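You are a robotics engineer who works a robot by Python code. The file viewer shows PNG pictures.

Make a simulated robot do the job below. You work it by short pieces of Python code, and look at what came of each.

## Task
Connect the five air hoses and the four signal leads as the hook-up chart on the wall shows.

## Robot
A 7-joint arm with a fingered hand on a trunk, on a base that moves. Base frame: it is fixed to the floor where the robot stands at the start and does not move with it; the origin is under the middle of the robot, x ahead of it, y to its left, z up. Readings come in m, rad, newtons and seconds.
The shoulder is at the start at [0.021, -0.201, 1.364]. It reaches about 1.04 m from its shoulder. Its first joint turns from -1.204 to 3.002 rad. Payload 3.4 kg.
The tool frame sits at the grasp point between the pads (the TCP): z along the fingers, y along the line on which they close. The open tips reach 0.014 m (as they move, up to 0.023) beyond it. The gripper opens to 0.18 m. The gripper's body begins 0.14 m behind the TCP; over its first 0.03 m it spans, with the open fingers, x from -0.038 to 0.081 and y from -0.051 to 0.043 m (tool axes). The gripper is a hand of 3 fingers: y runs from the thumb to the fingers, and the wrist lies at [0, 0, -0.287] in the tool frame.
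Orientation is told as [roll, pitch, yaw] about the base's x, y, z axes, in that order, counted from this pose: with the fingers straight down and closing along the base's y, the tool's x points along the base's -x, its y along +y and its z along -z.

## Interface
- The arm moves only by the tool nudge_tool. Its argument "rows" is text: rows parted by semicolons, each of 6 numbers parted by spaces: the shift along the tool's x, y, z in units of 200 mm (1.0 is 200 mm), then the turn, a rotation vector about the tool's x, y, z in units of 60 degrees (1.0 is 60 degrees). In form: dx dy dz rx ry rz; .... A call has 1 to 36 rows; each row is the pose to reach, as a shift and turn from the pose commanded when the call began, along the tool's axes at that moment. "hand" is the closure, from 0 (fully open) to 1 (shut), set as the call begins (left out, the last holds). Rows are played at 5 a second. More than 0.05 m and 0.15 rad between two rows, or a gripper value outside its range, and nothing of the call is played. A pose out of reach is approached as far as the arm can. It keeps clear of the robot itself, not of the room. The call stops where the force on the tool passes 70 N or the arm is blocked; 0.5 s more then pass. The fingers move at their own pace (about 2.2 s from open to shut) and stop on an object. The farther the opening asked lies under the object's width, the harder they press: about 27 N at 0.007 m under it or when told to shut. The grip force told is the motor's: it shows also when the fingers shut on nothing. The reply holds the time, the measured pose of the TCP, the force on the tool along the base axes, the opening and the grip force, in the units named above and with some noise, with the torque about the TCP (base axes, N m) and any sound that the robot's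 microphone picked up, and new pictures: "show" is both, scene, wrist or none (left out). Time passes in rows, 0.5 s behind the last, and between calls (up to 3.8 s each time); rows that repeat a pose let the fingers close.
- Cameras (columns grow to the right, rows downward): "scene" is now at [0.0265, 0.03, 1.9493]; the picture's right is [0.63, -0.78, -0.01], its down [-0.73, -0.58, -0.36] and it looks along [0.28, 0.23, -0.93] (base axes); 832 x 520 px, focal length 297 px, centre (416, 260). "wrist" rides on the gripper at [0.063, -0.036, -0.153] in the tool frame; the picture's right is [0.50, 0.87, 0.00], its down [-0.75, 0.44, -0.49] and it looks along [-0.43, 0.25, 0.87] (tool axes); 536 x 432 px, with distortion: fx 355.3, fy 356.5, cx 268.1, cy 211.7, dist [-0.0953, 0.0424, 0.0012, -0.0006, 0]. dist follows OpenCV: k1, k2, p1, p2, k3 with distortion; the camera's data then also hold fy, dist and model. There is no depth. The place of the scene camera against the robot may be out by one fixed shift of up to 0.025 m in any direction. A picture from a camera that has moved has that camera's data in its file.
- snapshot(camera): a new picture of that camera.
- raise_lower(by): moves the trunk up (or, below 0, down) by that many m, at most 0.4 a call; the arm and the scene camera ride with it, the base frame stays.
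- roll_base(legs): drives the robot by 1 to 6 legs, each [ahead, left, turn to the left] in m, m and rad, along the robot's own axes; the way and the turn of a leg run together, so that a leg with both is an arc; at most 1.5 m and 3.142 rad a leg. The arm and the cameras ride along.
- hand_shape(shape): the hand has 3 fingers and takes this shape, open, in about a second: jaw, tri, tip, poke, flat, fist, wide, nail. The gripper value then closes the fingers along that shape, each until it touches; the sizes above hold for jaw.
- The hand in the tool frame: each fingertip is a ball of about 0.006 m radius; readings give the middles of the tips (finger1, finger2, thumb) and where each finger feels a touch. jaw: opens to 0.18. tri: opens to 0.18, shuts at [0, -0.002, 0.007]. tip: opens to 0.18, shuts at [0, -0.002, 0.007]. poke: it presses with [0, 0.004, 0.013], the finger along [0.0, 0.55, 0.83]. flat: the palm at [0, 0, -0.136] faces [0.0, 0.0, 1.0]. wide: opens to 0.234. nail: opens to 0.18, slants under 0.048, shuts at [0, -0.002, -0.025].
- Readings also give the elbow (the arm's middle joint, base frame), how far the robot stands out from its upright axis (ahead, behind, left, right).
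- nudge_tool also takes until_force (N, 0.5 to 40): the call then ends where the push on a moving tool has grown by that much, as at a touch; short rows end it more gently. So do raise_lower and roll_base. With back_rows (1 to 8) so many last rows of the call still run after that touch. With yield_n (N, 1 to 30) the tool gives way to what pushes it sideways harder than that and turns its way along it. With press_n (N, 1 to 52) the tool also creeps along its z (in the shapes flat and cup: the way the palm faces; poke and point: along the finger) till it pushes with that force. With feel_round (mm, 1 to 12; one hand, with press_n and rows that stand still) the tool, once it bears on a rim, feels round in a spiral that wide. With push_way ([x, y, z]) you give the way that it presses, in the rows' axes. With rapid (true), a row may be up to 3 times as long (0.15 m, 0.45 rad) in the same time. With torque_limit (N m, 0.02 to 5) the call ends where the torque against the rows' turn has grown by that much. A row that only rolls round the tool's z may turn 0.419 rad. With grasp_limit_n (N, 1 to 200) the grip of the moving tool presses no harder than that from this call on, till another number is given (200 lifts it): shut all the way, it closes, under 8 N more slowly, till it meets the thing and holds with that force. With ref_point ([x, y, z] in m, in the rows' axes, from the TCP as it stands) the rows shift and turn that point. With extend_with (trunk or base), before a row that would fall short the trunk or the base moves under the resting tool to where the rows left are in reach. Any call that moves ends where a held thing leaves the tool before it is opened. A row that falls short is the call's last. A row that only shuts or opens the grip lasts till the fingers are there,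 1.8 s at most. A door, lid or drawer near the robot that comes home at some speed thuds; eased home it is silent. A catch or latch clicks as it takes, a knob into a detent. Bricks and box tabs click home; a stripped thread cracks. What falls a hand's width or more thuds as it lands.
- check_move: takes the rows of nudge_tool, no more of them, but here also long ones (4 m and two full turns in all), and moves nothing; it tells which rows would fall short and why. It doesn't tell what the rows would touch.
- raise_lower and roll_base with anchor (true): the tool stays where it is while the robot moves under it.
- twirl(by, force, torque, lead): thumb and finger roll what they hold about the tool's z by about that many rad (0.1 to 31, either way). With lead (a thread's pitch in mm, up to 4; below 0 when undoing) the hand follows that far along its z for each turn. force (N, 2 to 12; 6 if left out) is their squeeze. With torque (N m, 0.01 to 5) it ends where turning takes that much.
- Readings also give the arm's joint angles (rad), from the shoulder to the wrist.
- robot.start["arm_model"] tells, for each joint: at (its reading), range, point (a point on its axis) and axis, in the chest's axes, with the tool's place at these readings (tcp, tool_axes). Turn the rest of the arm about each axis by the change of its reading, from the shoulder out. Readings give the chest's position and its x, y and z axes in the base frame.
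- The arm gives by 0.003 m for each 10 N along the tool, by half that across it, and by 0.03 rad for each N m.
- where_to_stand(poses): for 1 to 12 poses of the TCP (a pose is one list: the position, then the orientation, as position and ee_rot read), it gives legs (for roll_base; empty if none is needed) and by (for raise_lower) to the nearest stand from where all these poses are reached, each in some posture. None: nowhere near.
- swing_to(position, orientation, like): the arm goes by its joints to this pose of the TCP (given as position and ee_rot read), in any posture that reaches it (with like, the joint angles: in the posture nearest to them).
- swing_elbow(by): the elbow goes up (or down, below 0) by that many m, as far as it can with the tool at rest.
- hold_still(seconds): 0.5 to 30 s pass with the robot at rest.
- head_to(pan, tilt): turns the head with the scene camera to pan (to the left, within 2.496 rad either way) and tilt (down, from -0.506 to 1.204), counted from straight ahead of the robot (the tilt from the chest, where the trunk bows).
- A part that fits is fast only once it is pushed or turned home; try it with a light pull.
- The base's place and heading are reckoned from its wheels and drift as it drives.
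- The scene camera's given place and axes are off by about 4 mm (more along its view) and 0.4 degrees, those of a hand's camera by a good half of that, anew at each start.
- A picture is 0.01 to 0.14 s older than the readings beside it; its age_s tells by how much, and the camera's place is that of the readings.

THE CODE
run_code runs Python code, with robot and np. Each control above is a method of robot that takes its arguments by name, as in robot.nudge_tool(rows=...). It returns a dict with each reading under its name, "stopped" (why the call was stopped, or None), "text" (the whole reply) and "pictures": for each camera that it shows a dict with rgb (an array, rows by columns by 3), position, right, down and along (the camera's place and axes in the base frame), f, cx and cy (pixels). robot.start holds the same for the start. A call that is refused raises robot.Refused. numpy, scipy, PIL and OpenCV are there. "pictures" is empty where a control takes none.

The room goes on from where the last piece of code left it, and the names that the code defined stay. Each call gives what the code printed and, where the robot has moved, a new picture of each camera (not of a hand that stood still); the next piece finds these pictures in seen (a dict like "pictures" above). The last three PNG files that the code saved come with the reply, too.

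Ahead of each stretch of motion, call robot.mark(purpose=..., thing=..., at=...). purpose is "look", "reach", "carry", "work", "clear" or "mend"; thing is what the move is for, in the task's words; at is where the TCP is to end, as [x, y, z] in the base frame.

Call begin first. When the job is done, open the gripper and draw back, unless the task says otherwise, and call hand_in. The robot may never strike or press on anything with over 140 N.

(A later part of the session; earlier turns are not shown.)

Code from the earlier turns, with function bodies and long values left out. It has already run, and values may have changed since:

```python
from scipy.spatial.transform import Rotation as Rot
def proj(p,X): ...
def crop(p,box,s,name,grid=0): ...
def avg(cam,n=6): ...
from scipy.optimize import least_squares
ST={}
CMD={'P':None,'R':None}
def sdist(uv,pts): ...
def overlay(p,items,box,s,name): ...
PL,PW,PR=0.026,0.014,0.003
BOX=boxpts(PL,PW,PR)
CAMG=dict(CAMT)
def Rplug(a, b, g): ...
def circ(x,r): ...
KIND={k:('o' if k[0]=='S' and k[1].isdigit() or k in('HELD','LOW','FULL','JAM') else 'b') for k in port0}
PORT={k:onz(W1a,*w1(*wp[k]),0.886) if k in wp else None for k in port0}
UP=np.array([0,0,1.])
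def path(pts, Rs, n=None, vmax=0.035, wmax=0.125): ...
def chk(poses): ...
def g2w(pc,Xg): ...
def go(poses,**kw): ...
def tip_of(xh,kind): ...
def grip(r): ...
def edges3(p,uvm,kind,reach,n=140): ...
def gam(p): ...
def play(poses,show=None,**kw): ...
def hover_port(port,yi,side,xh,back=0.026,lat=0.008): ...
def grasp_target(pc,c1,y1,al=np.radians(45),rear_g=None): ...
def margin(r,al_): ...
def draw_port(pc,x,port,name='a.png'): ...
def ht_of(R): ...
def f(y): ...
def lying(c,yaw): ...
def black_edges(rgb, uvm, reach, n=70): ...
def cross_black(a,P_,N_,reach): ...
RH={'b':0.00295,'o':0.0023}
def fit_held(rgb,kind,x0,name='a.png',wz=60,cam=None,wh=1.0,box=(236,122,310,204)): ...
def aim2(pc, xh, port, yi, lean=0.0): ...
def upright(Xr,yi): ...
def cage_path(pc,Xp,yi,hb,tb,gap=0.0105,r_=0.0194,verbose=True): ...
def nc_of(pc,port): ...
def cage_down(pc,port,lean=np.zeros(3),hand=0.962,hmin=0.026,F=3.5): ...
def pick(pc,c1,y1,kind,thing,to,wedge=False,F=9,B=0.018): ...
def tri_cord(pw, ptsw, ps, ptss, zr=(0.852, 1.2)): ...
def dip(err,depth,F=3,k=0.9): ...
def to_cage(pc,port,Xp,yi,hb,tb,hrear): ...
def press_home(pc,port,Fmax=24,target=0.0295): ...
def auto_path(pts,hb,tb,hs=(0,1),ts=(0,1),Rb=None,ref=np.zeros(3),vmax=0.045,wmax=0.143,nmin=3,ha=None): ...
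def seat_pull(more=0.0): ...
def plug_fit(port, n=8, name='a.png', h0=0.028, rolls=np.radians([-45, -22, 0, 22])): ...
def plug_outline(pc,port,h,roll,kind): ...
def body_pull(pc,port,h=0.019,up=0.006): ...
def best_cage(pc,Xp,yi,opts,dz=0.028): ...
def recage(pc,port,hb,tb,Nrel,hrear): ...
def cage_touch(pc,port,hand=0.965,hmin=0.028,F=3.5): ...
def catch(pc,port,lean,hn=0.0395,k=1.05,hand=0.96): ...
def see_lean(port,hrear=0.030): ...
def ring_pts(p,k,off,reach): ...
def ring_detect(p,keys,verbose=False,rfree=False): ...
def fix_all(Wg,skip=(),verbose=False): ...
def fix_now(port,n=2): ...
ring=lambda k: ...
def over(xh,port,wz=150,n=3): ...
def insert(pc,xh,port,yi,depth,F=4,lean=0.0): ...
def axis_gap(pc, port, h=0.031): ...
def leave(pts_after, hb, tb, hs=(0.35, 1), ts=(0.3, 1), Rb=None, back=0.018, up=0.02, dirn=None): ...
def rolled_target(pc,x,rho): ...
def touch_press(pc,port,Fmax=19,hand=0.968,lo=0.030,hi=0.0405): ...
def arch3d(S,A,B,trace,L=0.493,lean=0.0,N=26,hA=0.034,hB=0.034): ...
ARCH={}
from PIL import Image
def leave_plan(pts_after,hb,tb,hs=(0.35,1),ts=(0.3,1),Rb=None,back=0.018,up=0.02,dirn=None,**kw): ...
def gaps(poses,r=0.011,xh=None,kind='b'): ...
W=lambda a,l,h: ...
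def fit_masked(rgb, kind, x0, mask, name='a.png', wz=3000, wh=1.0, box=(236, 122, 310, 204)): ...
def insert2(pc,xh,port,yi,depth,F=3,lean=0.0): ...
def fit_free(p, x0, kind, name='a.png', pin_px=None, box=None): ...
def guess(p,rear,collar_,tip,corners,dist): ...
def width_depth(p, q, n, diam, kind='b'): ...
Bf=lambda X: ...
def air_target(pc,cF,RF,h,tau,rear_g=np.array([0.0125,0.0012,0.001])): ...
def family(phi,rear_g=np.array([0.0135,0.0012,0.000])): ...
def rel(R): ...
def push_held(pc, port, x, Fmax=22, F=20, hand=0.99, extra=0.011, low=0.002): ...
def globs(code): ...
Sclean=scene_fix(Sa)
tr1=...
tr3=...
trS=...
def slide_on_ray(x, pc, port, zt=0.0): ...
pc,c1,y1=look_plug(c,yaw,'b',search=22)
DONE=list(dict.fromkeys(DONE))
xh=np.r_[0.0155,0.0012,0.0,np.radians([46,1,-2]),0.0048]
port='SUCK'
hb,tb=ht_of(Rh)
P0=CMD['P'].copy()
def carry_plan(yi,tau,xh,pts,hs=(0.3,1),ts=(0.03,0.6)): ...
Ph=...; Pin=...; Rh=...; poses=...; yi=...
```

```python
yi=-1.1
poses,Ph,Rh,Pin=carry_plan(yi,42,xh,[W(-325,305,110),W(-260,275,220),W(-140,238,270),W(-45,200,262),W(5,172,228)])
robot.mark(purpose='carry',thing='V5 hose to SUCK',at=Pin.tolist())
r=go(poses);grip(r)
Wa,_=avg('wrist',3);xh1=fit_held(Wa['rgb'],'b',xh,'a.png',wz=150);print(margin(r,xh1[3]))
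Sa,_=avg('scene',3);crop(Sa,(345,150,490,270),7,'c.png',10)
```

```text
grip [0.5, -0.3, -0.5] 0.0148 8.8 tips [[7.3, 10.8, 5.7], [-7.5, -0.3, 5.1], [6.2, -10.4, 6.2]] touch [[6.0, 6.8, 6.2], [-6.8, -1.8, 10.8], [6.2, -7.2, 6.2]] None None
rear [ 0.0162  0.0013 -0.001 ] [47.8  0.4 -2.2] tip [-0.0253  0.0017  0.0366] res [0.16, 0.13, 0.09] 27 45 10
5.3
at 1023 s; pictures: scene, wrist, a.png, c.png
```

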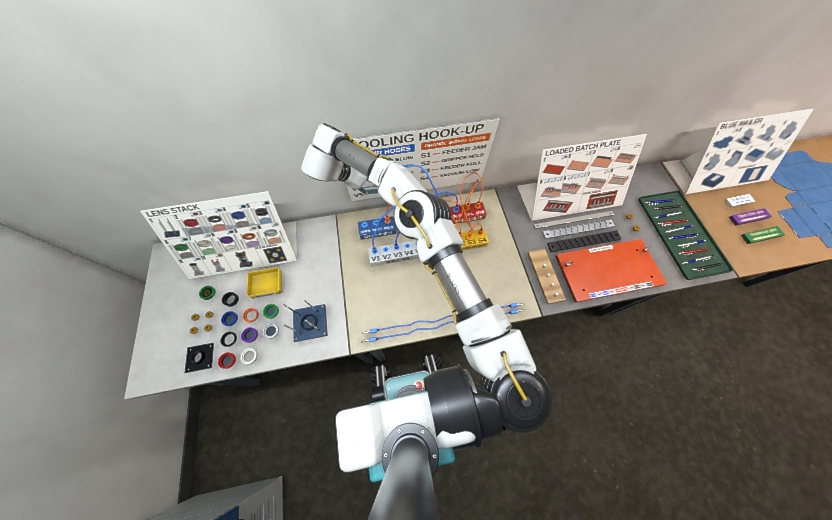

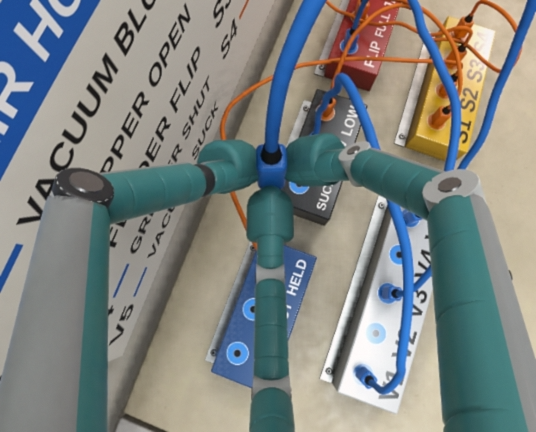

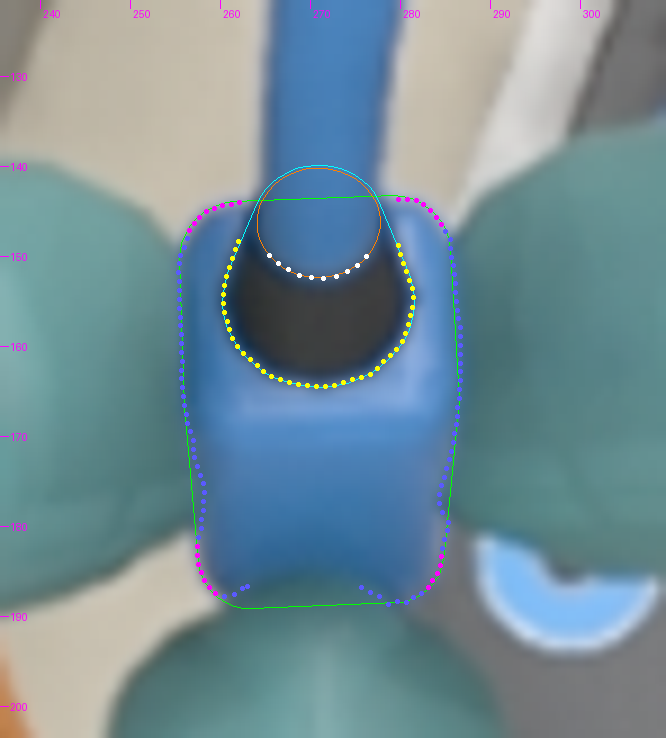

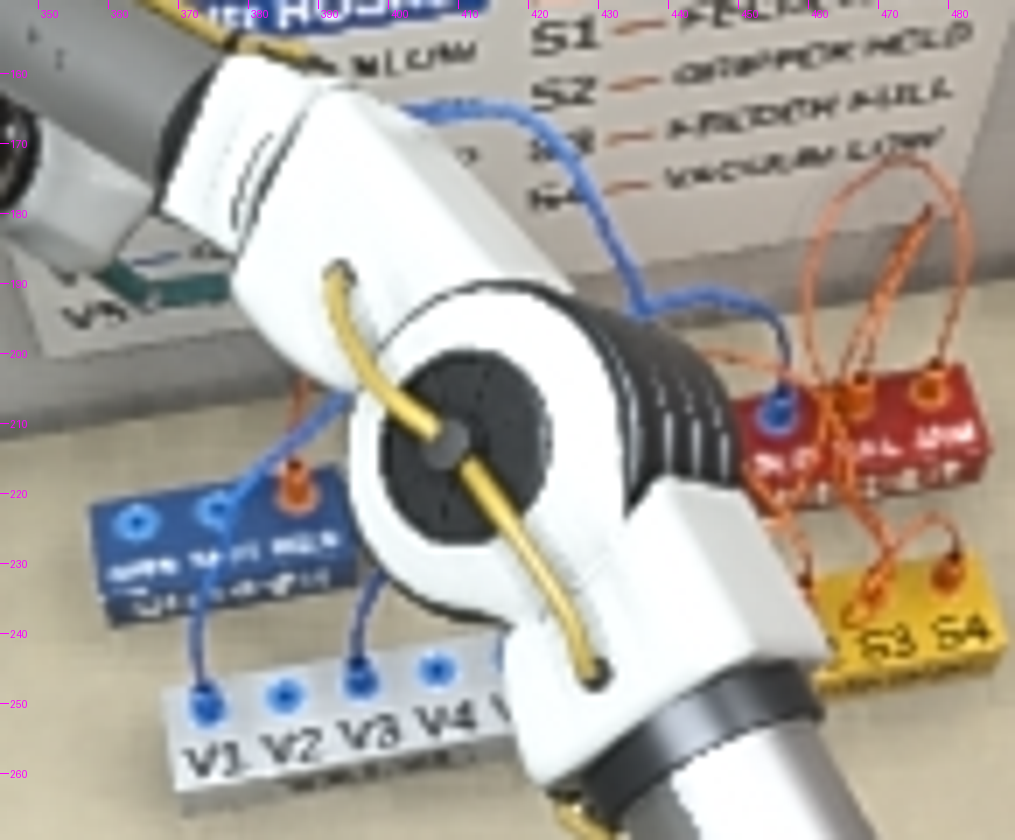

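```python
xh=xh1
pc,o=fix_all(Wa,[]);print(list(o))
Image.fromarray(gam(Wa)['rgb']).resize((1072,864),Image.LANCZOS).save('a.png')
p1=[(319,115),(328,95),(342,78),(356,98),(370,135),(395,210),(406,260),(407,320),(402,365),(390,387)]
pS=[(243,220),(232,190),(223,130),(232,103),(265,79),(300,66),(345,61),(400,60)]
p3=[(418,10),(437,60),(453,105),(453,150),(425,277)]
for nm,pw,ps_ in (('V1',p1,tr1),('S2',pS,trS),('V3',p3,tr3)):
    T=tri_cord(pc,pw,Sclean,ps_);print(nm,[(tuple(Bf(t_[:3]).astype(int).tolist()),round(t_[3],1)) for t_ in T])
```

```text
['V4', 'OPEN', 'V1', 'V3', 'V5', 'SHUT', 'SUCK', 'LOW', 'FLIP']
V1 [((1, 55, 88), np.float64(0.1)), ((-3, 64, 141), np.float64(0.0)), ((-10, 75, 184), np.float64(0.5)), ((-24, 63, 148), np.float64(0.1)), ((-35, 123, 213), np.float64(0.1)), ((-59, 157, 209), np.float64(0.2)), ((-75, 177, 198), np.float64(0.1)), ((-91, 207, 181), np.float64(0.1)), ((-102, 232, 164), np.float64(0.1)), ((-115, 252, 122), np.float64(0.0))]
S2 [((31, 171, 91), np.float64(0.1)), ((48, 151, 97), np.float64(0.1)), ((80, 97, 83), np.float64(0.0)), ((95, 49, 45), np.float64(0.0)), ((82, -15, 4), np.float64(0.5)), ((37, -3, 68), np.float64(0.7)), ((-4, -35, 54), np.float64(0.1)), ((-59, -53, 60), np.float64(0.1))]
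V3 [((-43, 11, 191), np.float64(0.0)), ((-63, 48, 194), np.float64(0.0)), ((-82, 72, 189), np.float64(0.2)), ((-91, 97, 181), np.float64(0.2)), ((-123, 167, 107), np.float64(0.1))]
at 1023 s; pictures: a.png
```

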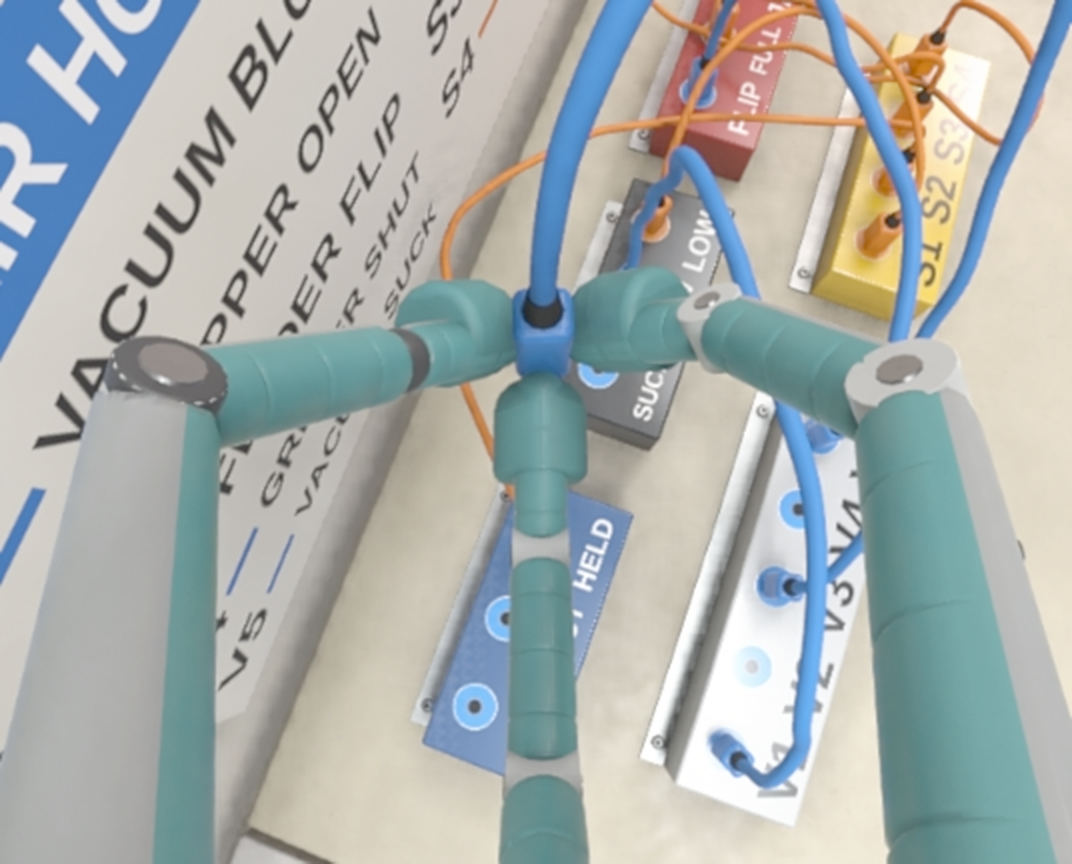

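```python
ARCH['V1']=np.array([W(*q) for q in [(0,48,34),(1,55,88),(-3,64,141),(-10,75,184),(-21,97,205),(-35,123,213),(-59,157,209),(-75,177,198),(-91,207,181),(-102,232,164),(-115,252,122),(-127,263,75),(-130,266,34)]])
ARCH['S2']=np.array([W(*q) for q in [(0,195,34),(10,190,65),(31,171,91),(48,151,97),(80,97,83),(90,49,70),(70,10,65),(37,-10,65),(-4,-35,58),(-59,-53,65),(-110,-72,70),(-130,-80,34)]])
x=xh.copy();x[3]=np.radians(45)
Ph,Rh,Pin=hover_port(port,yi,1,x,back=0.012,lat=0);P0=CMD['P'].copy()
poses=auto_path([P0,W(14,162,160),W(6,142,100),Ph],*ht_of(Rh),Rb=Rh,vmax=0.024);print(len(poses),chk(poses+[(Pin+0.012*UP,Rh)]));gaps(poses,xh=xh)
```

```text
10 every row is in reach
(6,170,218) h-1.10 t42 | V3 f1 thimble 101 | V1 f1 thimble 34 | S2 plug 79 | S1 f1 thimble 227 | 47 th mid / wall
(9,169,203) h-1.10 t42 | V3 f1 thimble 96 | V1 f1 thimble 31 | S2 plug 64 | S1 f1 thimble 225 | 44 th mid / wall
(12,166,184) h-1.10 t42 | V3 f1 thimble 90 | V1 f1 mid 27 | S2 plug 45 | S1 f1 thimble 223 | 42 th mid / wall
(13,162,162) h-1.10 t43 | V3 f1 mid 82 | V1 f1 mid 16 | S2 plug 27 | S1 f1 thimble 221 | 40 th mid / wall
(13,156,139) h-1.10 t43 | V3 f1 mid 68 | V1 f1 mid 5 | S2 plug 19 | S1 f1 thimble 218 | 41 th mid / wall
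(10,149,117) h-1.10 t43 | V3 f1 mid 53 | V1 f1 prox 9 | S2 f2 thimble 17 | S1 f1 thimble 212 | 44 th mid / wall
(5,140,97) h-1.10 t44 | V3 f1 mid 40 | V1 f1 prox 13 | S2 th thimble 14 | S1 f1 thimble 199 | 49 th mid / wall
(0,132,80) h-1.10 t44 | V3 f1 mid 33 | V1 palm 12 | S2 th thimble 17 | S1 f1 thimble 187 | 39 f2 mid / HELD collar
(-4,125,67) h-1.10 t44 | V3 f1 prox 30 | V1 palm 4 | S2 th mid 15 | S1 f1 thimble 177 | 32 f2 mid / HELD collar
(-7,121,59) h-1.10 t45 | V3 f1 prox 28 | V1 palm 0 | S2 th mid 15 | S1 f1 thimble 171 | 29 f2 mid / HELD collar
at 1023 s; pictures: scene, wrist
```

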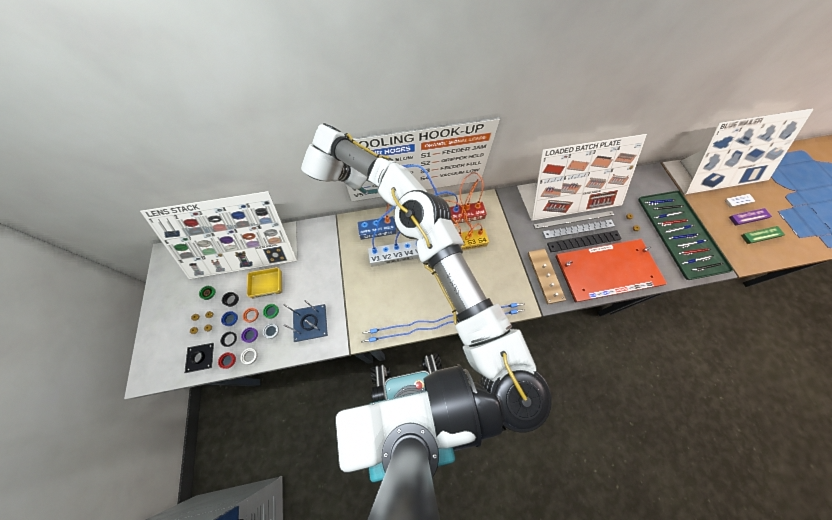

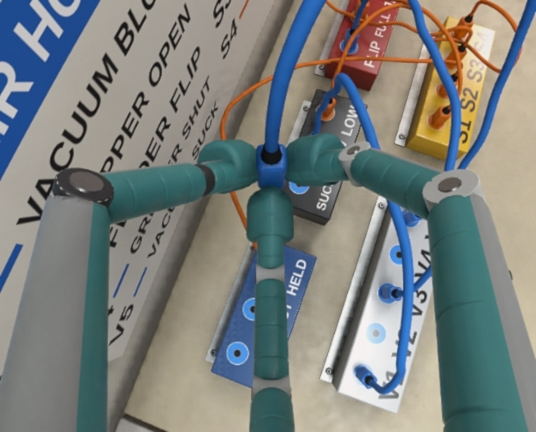

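```python
r=go(poses);grip(r)
pc,xh1,err=over(xh,port);print(margin(r,xh1[3]))
```

```text
grip [0.5, 1.0, 0.0] 0.0145 8.2 tips [[7.3, 10.8, 5.7], [-7.9, -0.7, 5.1], [6.2, -10.4, 6.2]] touch [[6.3, 7.2, 5.8], [-5.5, -1.2, 11.1], [5.7, -7.0, 6.0]] None None
rear [ 0.018   0.0012 -0.0079] [47.2 -1.5 -0.8] tip [-0.0231 -0.0002  0.0302] res [0.48, 0.44, 1.04] 18 45 11
['SHUT', 'V3', 'S1', 'S2', 'HELD', 'BLOW', 'LOW'] tip [-0.0086  0.0199  0.0217] rear [-0.0091  0.0168  0.0776]
4.0
at 1025 s; pictures: scene, wrist, a.png
```

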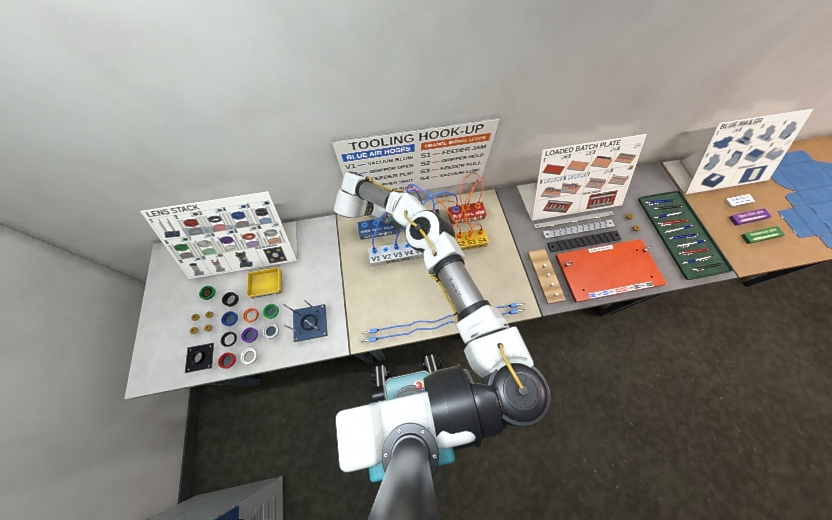

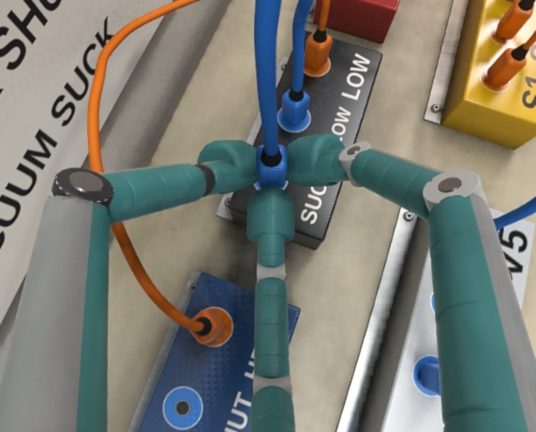

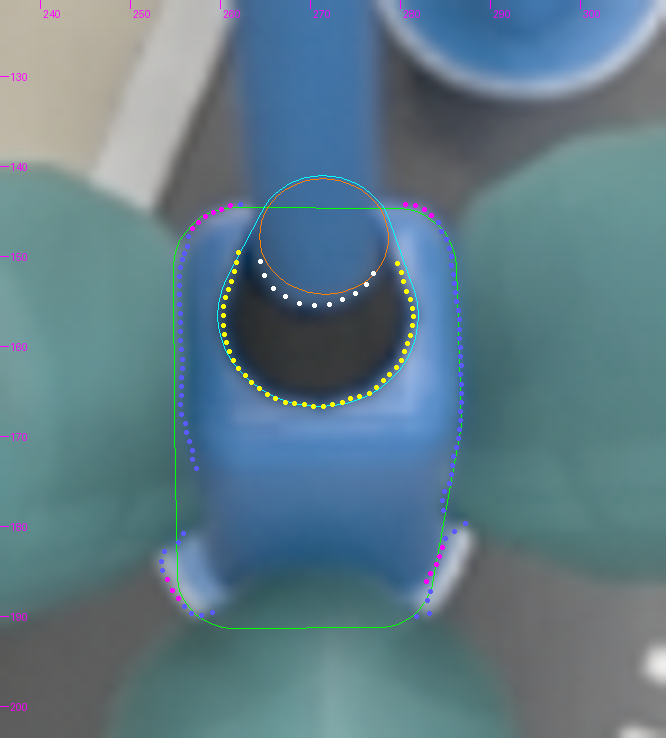

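```python
def fit5(rgb,kind,x0,pc=None,name='a.png',box=(236,122,310,204)):
    # held plug with its depth along the sight ray fixed; body edges that lie on a port's ring are left out
    p=dict(CAMG);p['rgb']=rgb;B=BOX+[PL/2,0,0];a=rgb.astype(float)[...,2 if kind=='b' else 0]
    rings=[] if pc is None else [proj(pc,X+np.c_[circ(0,0.0118)[:,1:],np.zeros(48)]) for k,X in PORT.items() if KIND[k]==kind and (X-pc['position'])@pc['along']>0.05]
    rings=[q for q in rings if np.linalg.norm(q.mean(0)-[270,165])<70]
    def mask(Q):
        m=np.zeros(len(Q),bool)
        for q in rings: m|=sdist(q,Q)<2.5
        return m
    full=lambda y:np.r_[y[0],y[1],x0[2],y[2:5],0.00482]
    T=lambda x,Q:proj(p,x[:3]+Q@Rplug(*x[3:6]).T)
    mb=lambda x:T(x,B);mc=lambda x:T(x,np.r_[circ(0,0.00482),circ(-0.008,0.0031)]);mh=lambda x:T(x,circ(-0.008,RH[kind]))
    y=np.r_[x0[:2],x0[3:6]];yp=y.copy()
    for reach in (6,4,3,2,1.5):
        x=full(y);E,H=edges3(p,mb(x),kind,reach)
        E=E[~mask(E)] if len(E) else E;H=H[~mask(H)] if len(H) else H
        ch=mh(x).mean(0);rh=np.linalg.norm(mh(x)-ch,axis=1).max();up=ch-T(x,np.zeros((1,3)))[0]+[0,-2];up/=np.linalg.norm(up)
        P_,N_=black_edges(rgb,mc(x),reach);k=(P_-ch)@up<-0.25*rh;C=cross_black(a,P_[k],N_[k],reach)
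        P_,N_=black_edges(rgb,mh(x),reach,30);k=N_@up<-0.55;X=cross_black(a,P_[k],-N_[k],reach)
        if len(E): E=E[sdist(mc(x),E)>1.5]
        def f(y):
            x=full(y);h=sdist(mb(x),H) if len(H) else np.zeros(0)
            return np.r_[sdist(mb(x),E) if len(E) else [],np.where(h>0,h,0.03*h),sdist(mc(x),C),sdist(mh(x),X),(y[2:]-yp[2:])*np.array([1.5,3,3])]
        y=least_squares(f,y,loss='soft_l1' if reach>2.5 else 'cauchy',f_scale=0.5,x_scale=[1e-3]*2+[.03]*3).x
    x=full(y)
    if name: overlay(gam(p),[('hull',mb(x),(0,255,0)),('hull',mc(x),(0,255,255)),('hull',mh(x),(255,128,0)),('pts',E,(255,0,255)),('pts',H,(90,90,255)),('pts',C,(255,255,0)),('pts',X,(255,255,255))],box,9,name)
    print('rear',x[:3],np.degrees(x[3:6]).round(1),'tip',tip_of(x,kind),'res',[round(float(np.sqrt(np.mean(sdist(m,q)**2))),2) if len(q) else None for m,q in ((mb(x),E),(mc(x),C),(mh(x),X))],len(E),len(C),len(X));return x
Wa,_=avg('wrist',3);pc,o=fix_all(Wa,[port])
xh1=fit5(Wa['rgb'],'b',xh,pc);print(g2w(pc,tip_of(xh1,'b'))-PORT[port],g2w(pc,xh1[:3])-PORT[port])
```

```text
rear [ 0.0154  0.0013 -0.001 ] [43.   1.2 -2.3] tip [-0.0228  0.0024  0.0399] res [0.21, 0.19, 0.22] 12 43 10
[-0.0078  0.0124  0.0149] [-0.0077  0.0141  0.0709]
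at 1025 s; pictures: a.png
```

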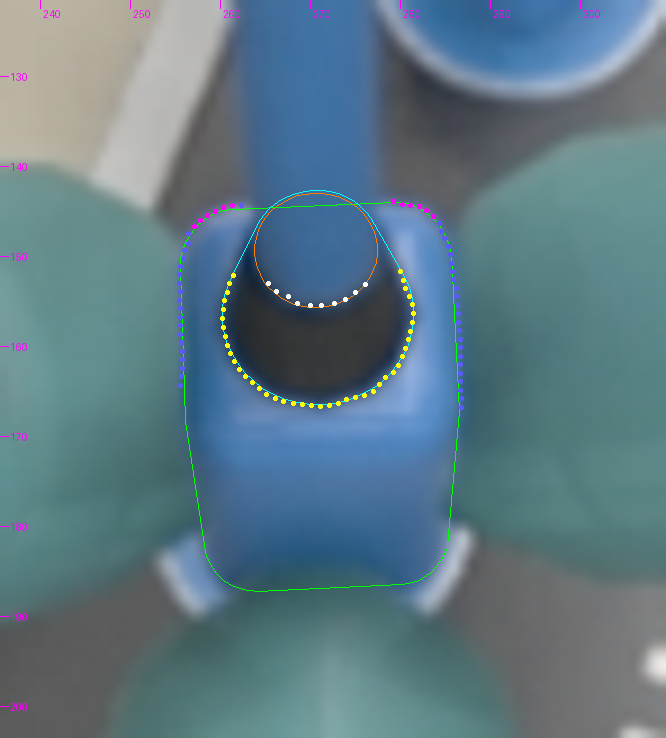

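```python
def insert3(pc,xh,port,yi,depth=0.020,F=3,lean=0.0):
    Pm,Rm=aim2(pc,xh,port,yi,lean);P0=CMD['P'].copy()
    r=go(path([P0,Pm+0.016*UP,Pm+0.005*UP],[CMD['R'],Rm],n=max(4,int(np.linalg.norm(Pm-P0)/0.009),int(Rot.from_matrix(Rm@CMD['R'].T).magnitude()/0.07)+1)));grip(r)
    Wa,_=avg('wrist',2);pc,o=fix_all(Wa,[port]);x=fit5(Wa['rgb'],KIND[port],xh,pc)
    err=g2w(pc,tip_of(x,KIND[port]))-PORT[port];print(list(o),'err',err)
    if np.hypot(*err[:2])>0.005 or np.abs(x[3:5]-xh[3:5]).max()>0.12: print('not lowered');return pc,x,None
    r=dip(err,depth,F=F);Wa,_=avg('wrist',2);pc,o=fix_all(Wa,[port]);x=fit5(Wa['rgb'],KIND[port],x,pc,'b.png')
    e=g2w(pc,tip_of(x,KIND[port]))-PORT[port];print('tip',e,'rear',g2w(pc,x[:3])-PORT[port])
    return pc,x,e
def bite(pc,x,port,to=0.0195,F=7):
    # push on with the pinch till the barb grips
    d0=-(g2w(pc,tip_of(x,KIND[port]))-PORT[port])[2];P1=CMD['P'].copy();R_=CMD['R'];z0=ST['P'][2]
    n=int(np.ceil((to-d0+0.002)/0.0025));r=play([(P1-h*UP,R_) for h in np.linspace(0,to-d0+0.002,n+1)[1:]],until_force=F)
    if r['stopped']: CMD['P'],CMD['R']=np.r_[P1[:2],ST['P'][2]],R_
    grip(r);Wa,_=avg('wrist',2);pc,o=fix_all(Wa,[port]);x=fit5(Wa['rgb'],KIND[port],x,pc,'b.png')
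    e=g2w(pc,tip_of(x,KIND[port]))-PORT[port];print('went',round(z0-ST['P'][2],4),'tip',e);return pc,x,e
pc,xh,e=insert3(pc,xh1,port,yi)
if e is not None and e[2]<-0.009 and np.hypot(*e[:2])<0.004: pc,xh,e=bite(pc,xh,port)
```

```text
grip [0.1, 0.2, -0.2] 0.0145 8.0 tips [[7.3, 10.8, 5.7], [-7.9, -0.7, 5.1], [6.2, -10.4, 6.2]] touch [[5.8, 7.2, 5.9], [-5.2, -0.8, 11.0], [6.7, -6.6, 6.5]] None None
rear [ 0.0154  0.0013 -0.001 ] [43.2  1.4 -1.6] tip [-0.0229  0.0026  0.0398] res [0.81, 0.18, 0.22] 8 44 10
['V3', 'S1', 'S2', 'HELD', 'SUCK', 'BLOW', 'LOW'] err [-0.001  -0.0003  0.0051]
grip [0.1, -0.1, -0.1] 0.0154 10.9 tips [[7.3, 10.8, 5.7], [-6.7, -0.3, 4.5], [6.2, -10.4, 6.2]] touch [[6.4, 6.9, 5.6], [-6.4, -1.6, 11.4], [6.6, -6.8, 5.1]] stopped in row 6: the force on the tool changed by as much as was asked; the commanded pose now lies on the row's line, as far along as the tool got None
depth 0.0034 lat [-0.0026 -0.0006]
rear [ 0.0158  0.0006 -0.001 ] [43.9  2.1 -1.7] tip [-0.023   0.0027  0.0393] res [1.46, 0.24, 0.29] 5 44 10
tip [-0.0008  0.     -0.0035] rear [ 0.0006 -0.0001  0.0525]
at 1029 s; pictures: scene, wrist, a.png, b.png
```

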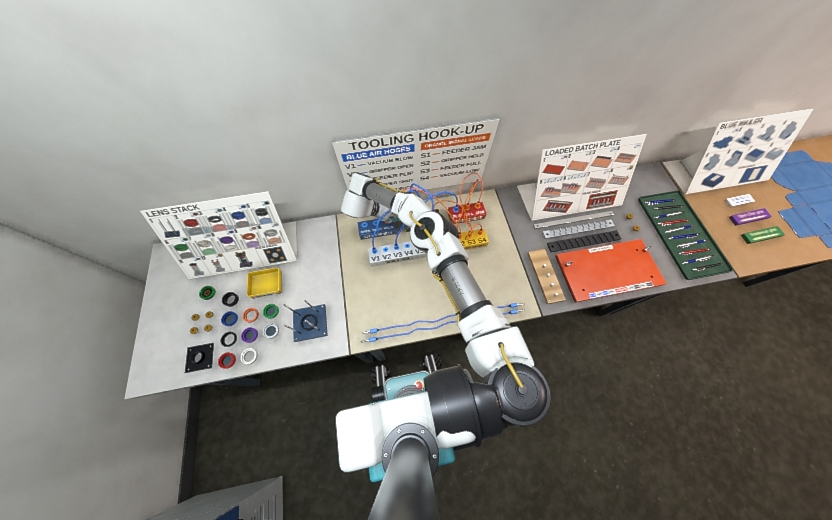

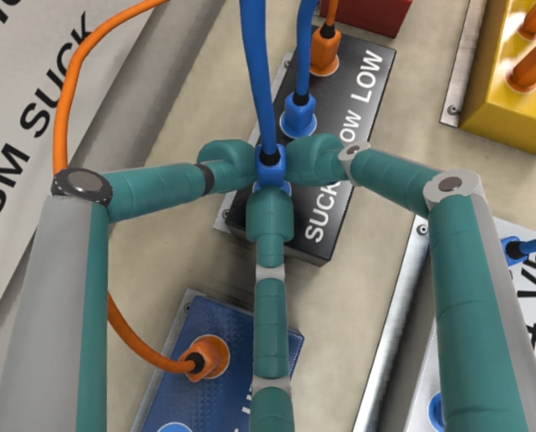

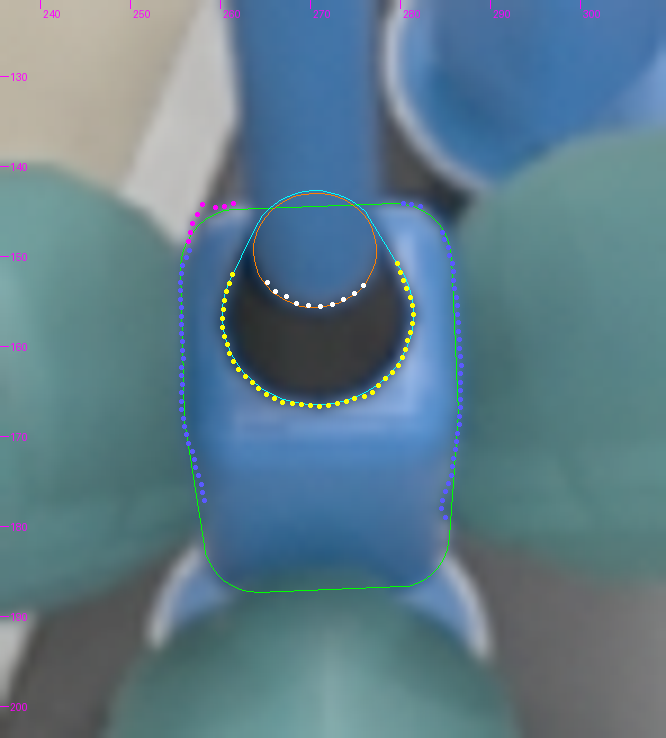

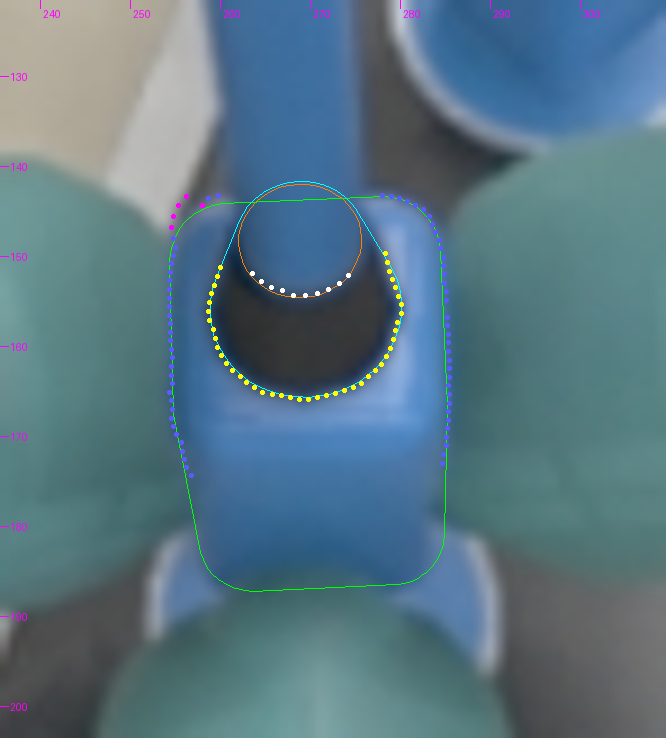

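```python
print(CMD['P']-ST['P'],ST['r']['text'].split('\n')[-1])
r=play([(CMD['P'].copy(),CMD['R'])]);grip(r)
Wa,_=avg('wrist',2);pc,o=fix_all(Wa,[port]);xh=fit5(Wa['rgb'],'b',xh,pc,None);e=g2w(pc,tip_of(xh,'b'))-PORT[port];print(e,g2w(pc,xh[:3])-PORT[port],CMD['P']-ST['P']);draw_port(pc,xh,port,'a.png')
```

```text
[0.0026 0.0006 0.    ] stopped in row 6: the force on the tool changed by as much as was asked; the commanded pose now lies on the row's line, as far along as the tool got
grip [0.5, -0.2, -0.3] 0.0146 8.4 tips [[7.3, 10.8, 5.7], [-7.8, -0.9, 6.1], [6.2, -10.4, 6.2]] touch [[6.3, 7.0, 6.3], [-6.3, -1.8, 11.0], [5.7, -6.9, 5.4]] None None
rear [ 0.0156  0.0007 -0.001 ] [43.3  2.3 -1. ] tip [-0.0227  0.0029  0.0397] res [1.18, 0.22, 0.28] 6 44 9
[-0.0008 -0.0003 -0.0035] [0.0006 0.0001 0.0525] [ 0.0026  0.0004 -0.0003]
[ 0.0156  0.0007 -0.001 ] [43.3  2.3 -1. ] tip [-0.0008 -0.0003 -0.0035]
at 1030 s; pictures: scene, wrist, a.png
```

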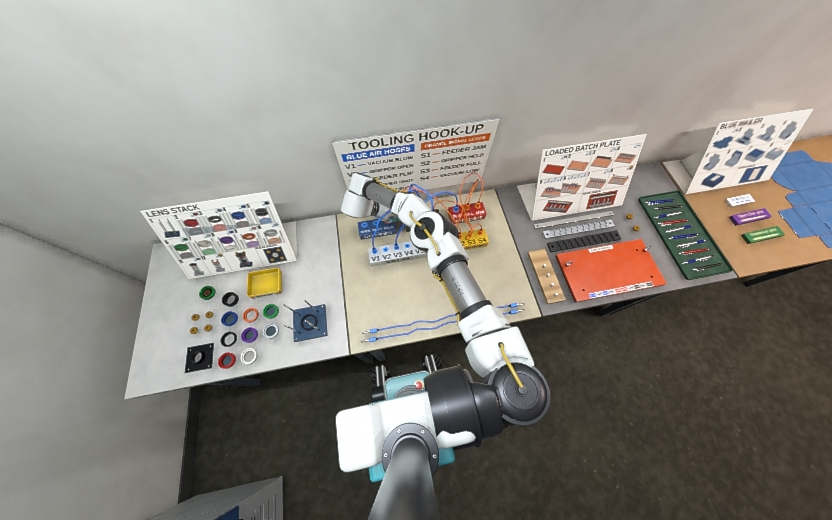

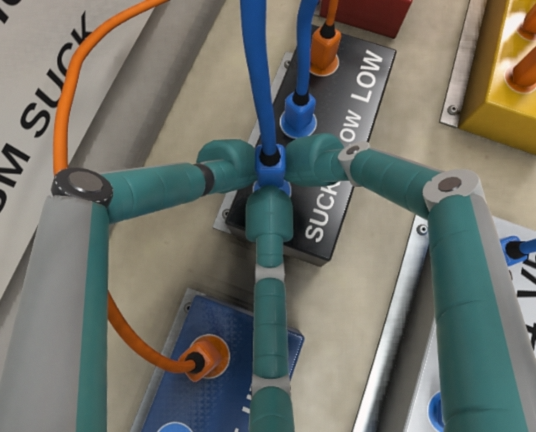

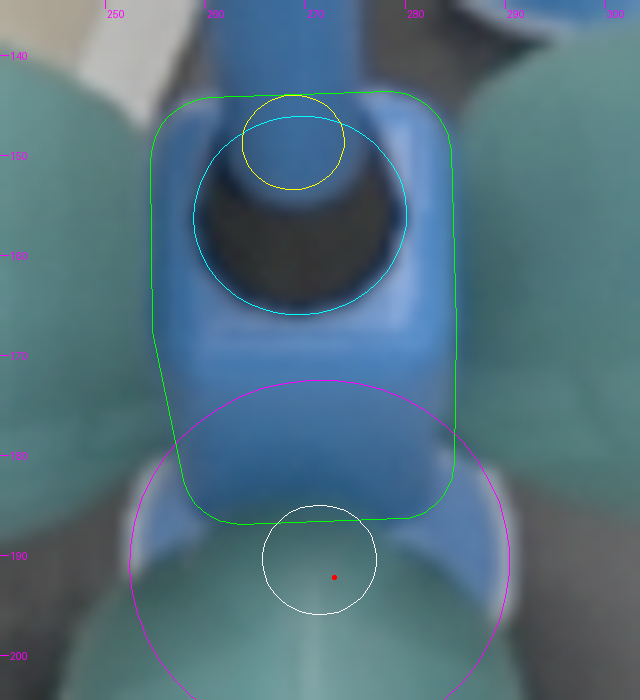

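```python
P1=CMD['P']+[0.0008,0.0003,0];R_=CMD['R'];z0=ST['P'][2]
r=play([(P1-h*UP,R_) for h in (0,0.002,0.004,0.0065,0.009,0.012,0.015)],until_force=3.5)
if r['stopped']: CMD['P'],CMD['R']=np.r_[P1[:2],ST['P'][2]],R_
grip(r);print(z0-ST['P'][2])
Wa,_=avg('wrist',2);pc,o=fix_all(Wa,[port]);xh=fit5(Wa['rgb'],'b',xh,pc,'b.png');e=g2w(pc,tip_of(xh,'b'))-PORT[port];print(e,g2w(pc,xh[:3])-PORT[port],CMD['P']-ST['P'])
```

```text
grip [-0.4, 1.7, -1.5] 0.0149 12.2 tips [[7.0, 10.9, 5.8], [-6.2, -0.4, 5.4], [6.2, -10.4, 6.2]] touch [[7.1, 7.1, 6.0], [-4.9, -2.8, 11.3], [5.8, -6.9, 6.4]] stopped in row 7: the force on the tool changed by as much as was asked; the commanded pose now lies on the row's line, as far along as the tool got None
0.01100000000000001
rear [ 0.016   0.0007 -0.001 ] [41.2  3.4  1. ] tip [-0.0208  0.004   0.0411] res [0.07, 0.22, 0.59] 3 44 10
[ 0.0003 -0.0025 -0.0142] [0.0012 0.0003 0.0417] [0.003  0.0007 0.    ]
at 1032 s; pictures: scene, wrist, b.png
```

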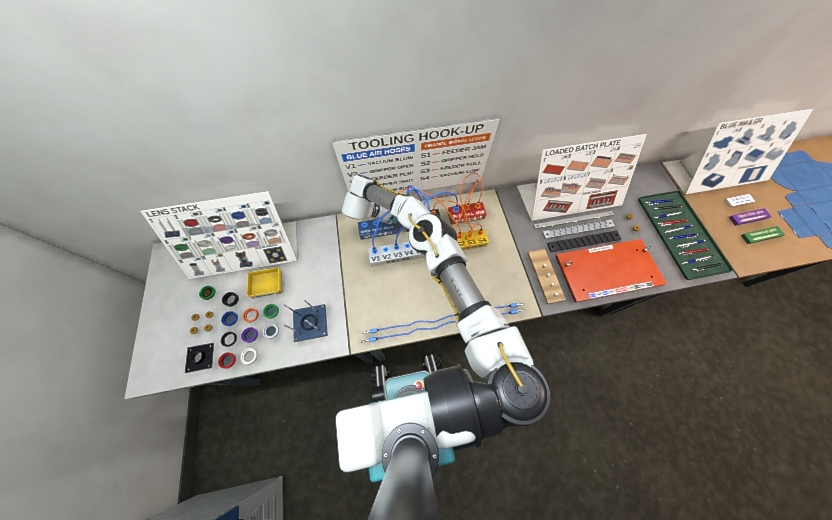

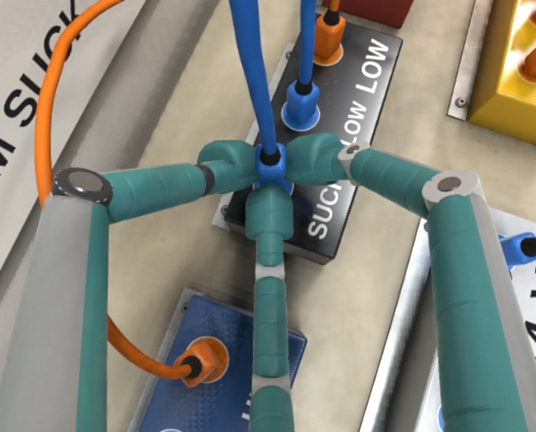

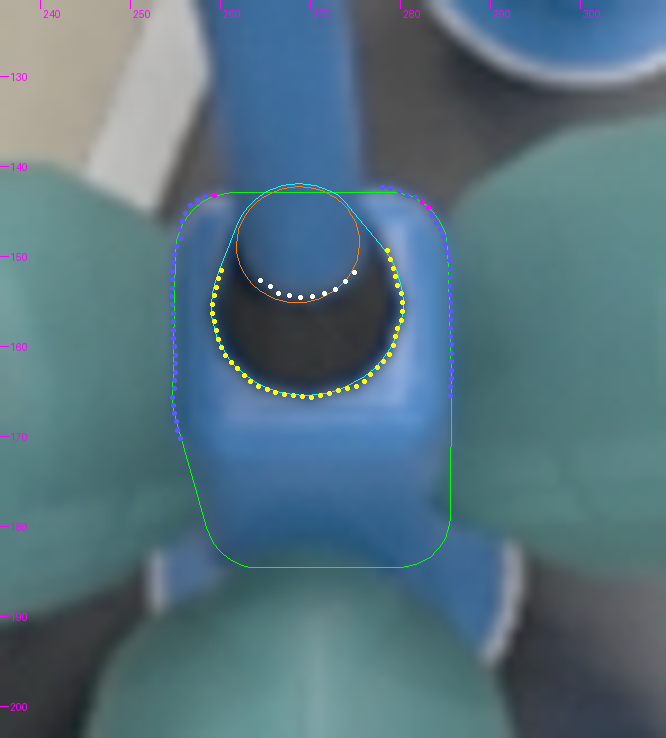

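```python
pc,xh,e=bite(pc,xh,port)
Xp=PORT[port]+[0,0,0.056+e[2]+0.001]
for hb,tb in [(-1.1,5),(-1.1,12),(-1.3,8),(-0.9,8)]:
    ps=cage_path(pc,Xp,yi,hb,np.radians(tb),verbose=False);P,R=ps[-1]
    print(hb,tb,chk(ps+[(P-0.03*UP,R)])[:60]);gaps([(P,R),(P-0.02*UP,R)],r=0.012)
```

```text
grip [-2.3, 0.6, 5.5] 0.0148 11.8 tips [[7.0, 10.9, 5.8], [-5.9, 0.0, 5.0], [6.2, -10.4, 6.2]] touch [[6.3, 7.8, 5.4], [-4.6, -2.0, 12.0], [6.0, -6.8, 5.9]] None None
rear [ 0.0165  0.0006 -0.001 ] [40.7  3.8  0.5] tip [-0.02    0.0044  0.0413] res [0.19, 0.24, 0.61] 10 43 10
went 0.0046 tip [ 0.0008 -0.0033 -0.0184]
-1.1 5 every row is in reach
(2,97,54) h-1.10 t5 | V3 palm 40 | V1 palm -24 | S2 th mid 25 | S1 camera 117 | 27 f1 thimble / BLOW collar
(2,97,34) h-1.10 t5 | V3 palm 37 | V1 palm -23 | S2 th mid 16 | S1 camera 116 | 18 f1 thimble / BLOW
-1.1 12 every row is in reach
(1,98,54) h-1.10 t12 | V3 f1 prox 41 | V1 palm -23 | S2 th mid 25 | S1 camera 132 | 28 f1 thimble / BLOW collar
(1,98,34) h-1.10 t12 | V3 palm 38 | V1 palm -16 | S2 th mid 15 | S1 f1 mid 131 | 19 f2 nose / block
-1.3 8 every row is in reach
(2,97,54) h-1.30 t8 | V3 f1 prox 42 | V1 palm -19 | S2 th mid 30 | S1 camera 117 | 29 f1 thimble / BLOW collar
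(2,97,34) h-1.30 t8 | V3 palm 42 | V1 palm -16 | S2 th mid 22 | S1 camera 116 | 19 f2 nose / block
-0.9 8 every row is in reach
(1,97,54) h-0.90 t8 | V3 palm 37 | V1 palm -28 | S2 th mid 21 | S1 camera 131 | 25 f1 thimble / BLOW collar
(1,97,34) h-0.90 t8 | V3 palm 33 | V1 palm -24 | S2 th mid 12 | S1 f1 mid 127 | 17 f1 thimble / BLOW
at 1033 s; pictures: scene, wrist, b.png
```

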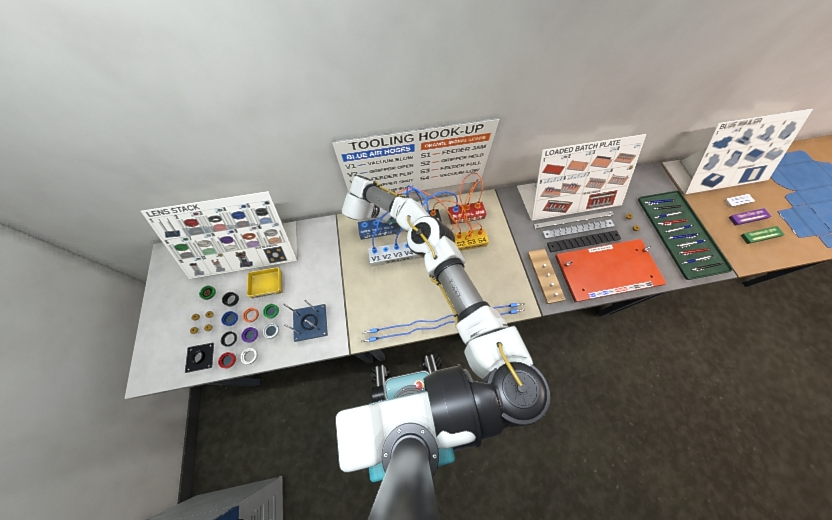

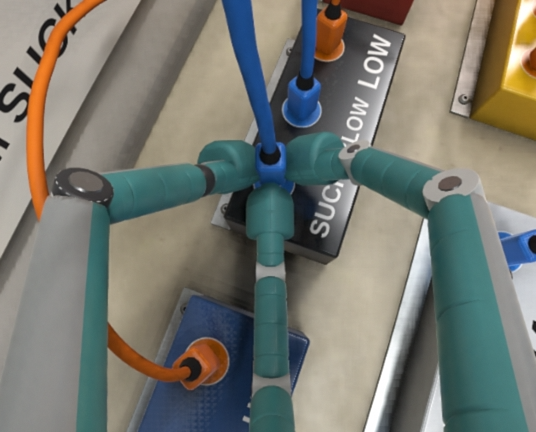

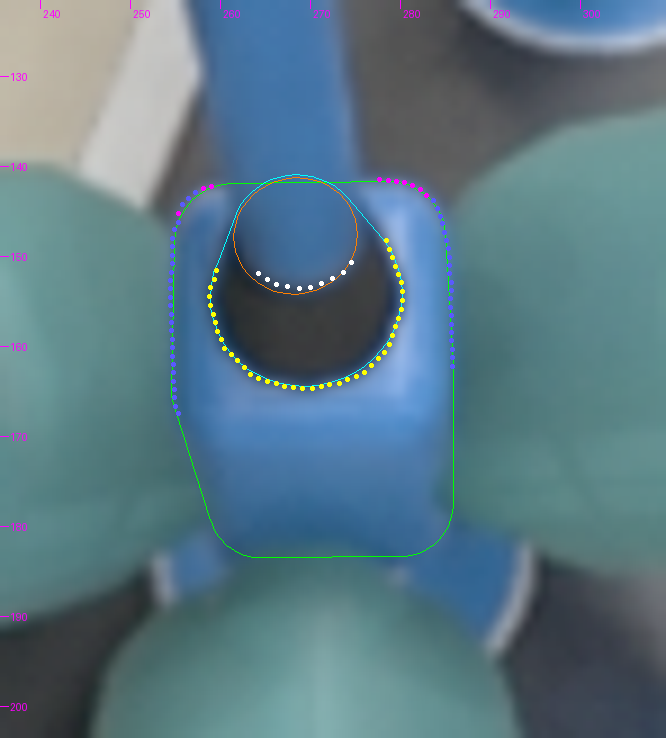

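```python
Xp=PORT[port]+[0,0,0.040]
CMD['P']=CMD['P']+[0,0,0.0015];play([(CMD['P'].copy(),CMD['R'])]) if False else None
CMD['P']=CMD['P']-[0,0,0.0015]
hb,tb=best_cage(pc,Xp,yi,[(-1.15,9)])
pc,lean=to_cage(pc,port,Xp,yi,hb,tb,0.038)
```

```text
cage -1.15 9
6 every row is in reach [-0.0006, -0.0004, 0.0016, 0.0038, 0.0068, 0.0082] (0.0026, 'f2 thimble / block')
grip [0.1, -0.5, -0.4] 0.0251 0.0 tips [[8.9, 16.0, 6.4], [-18.8, -0.1, 6.9], [9.7, -16.6, 7.0]] touch [] None None
['V2', 'V4', 'V1', 'V3', 'HELD', 'SUCK', 'BLOW'] lean [0.0006 0.002  0.    ] NC [-0.0009  0.0015  0.0469]
at 1037 s; pictures: scene, wrist, a.png
```

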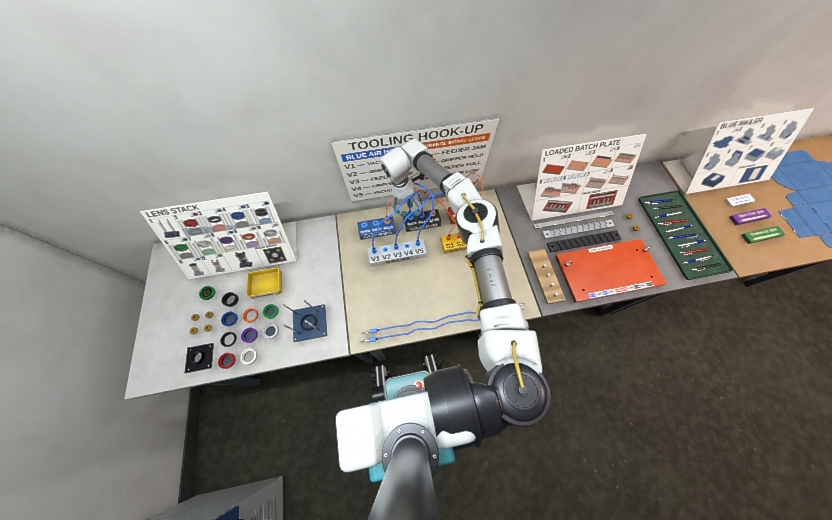

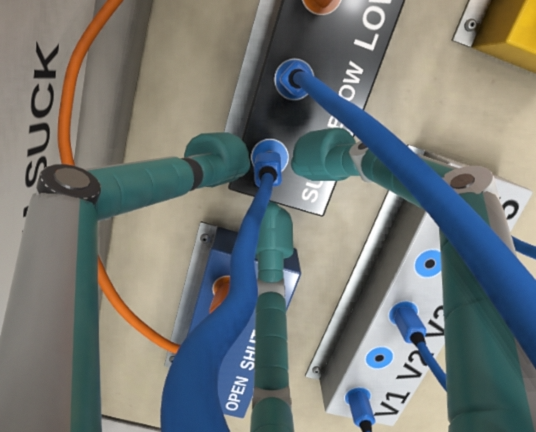

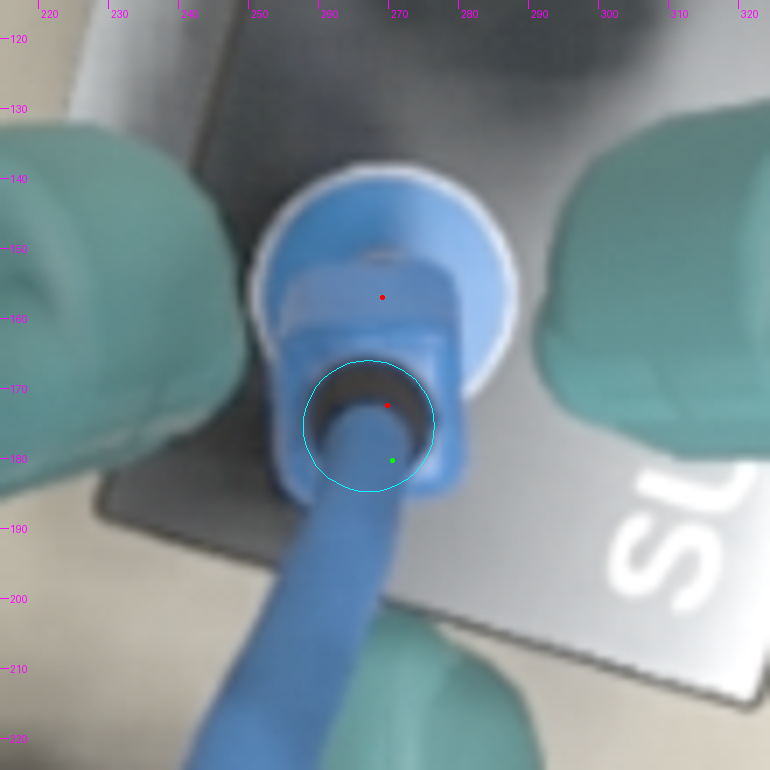

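```python
r=play([(CMD['P']+0.0025*UP,CMD['R'])]);pc,o=fix_now(port,2)
pc=cage_down(pc,port,lean*0.7)
e=nc_of(pc,port)
if 0.038<e[2]<0.053 and np.hypot(*e[:2])<0.004:
    r=press_home(pc,port)
Sa,_=avg('scene',4);crop(Sa,(360,135,480,265),8,'c.png',10)
```

```text
grip [-0.1, -0.7, 0.3] 0.0097 3.9 tips [[3.7, 7.2, 4.7], [-8.2, 0.7, 5.8], [3.7, -7.4, 5.8]] touch [None, [-4.6, -0.6, 9.0], None] None None
grip [-0.6, 0.2, 0.7] 0.0082 4.8 tips [[3.8, 6.1, 6.5], [-8.2, 0.7, 5.8], [3.7, -7.4, 5.8]] touch [None, [-4.4, 0.6, 8.5], [0.9, -3.0, 8.5]] stopped in row 4: the force on the tool changed by as much as was asked; the commanded pose now lies on the row's line, as far along as the tool got None
['V2', 'V1', 'V3', 'V4', 'HELD', 'SUCK', 'BLOW'] NC [0.0003 0.0003 0.0459]
0.009 NC [ 0.4  0.9 42.7] [-1.6, 0.0, 10.4] None None
0.018 NC [-0.   2.  34.9] [-2.8, 0.9, 11.4] None None
0.024 NC [-0.2  2.3 29.9] [-1.8, 0.7, 12.4] snap None
grip [-1.8, 0.7, 12.4] 0.008 5.6 tips [[4.9, 7.0, 7.3], [-7.6, 2.0, 5.7], [4.1, -7.2, 7.0]] touch [[3.1, 4.2, 8.4], [-3.7, 1.8, 9.3], [2.3, -3.4, 6.5]] None snap
['V2', 'V1', 'V3', 'V5', 'HELD', 'BLOW'] NC [0.0002 0.0012 0.0295]
at 1043 s; pictures: scene, wrist, a.png, b.png, c.png
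```

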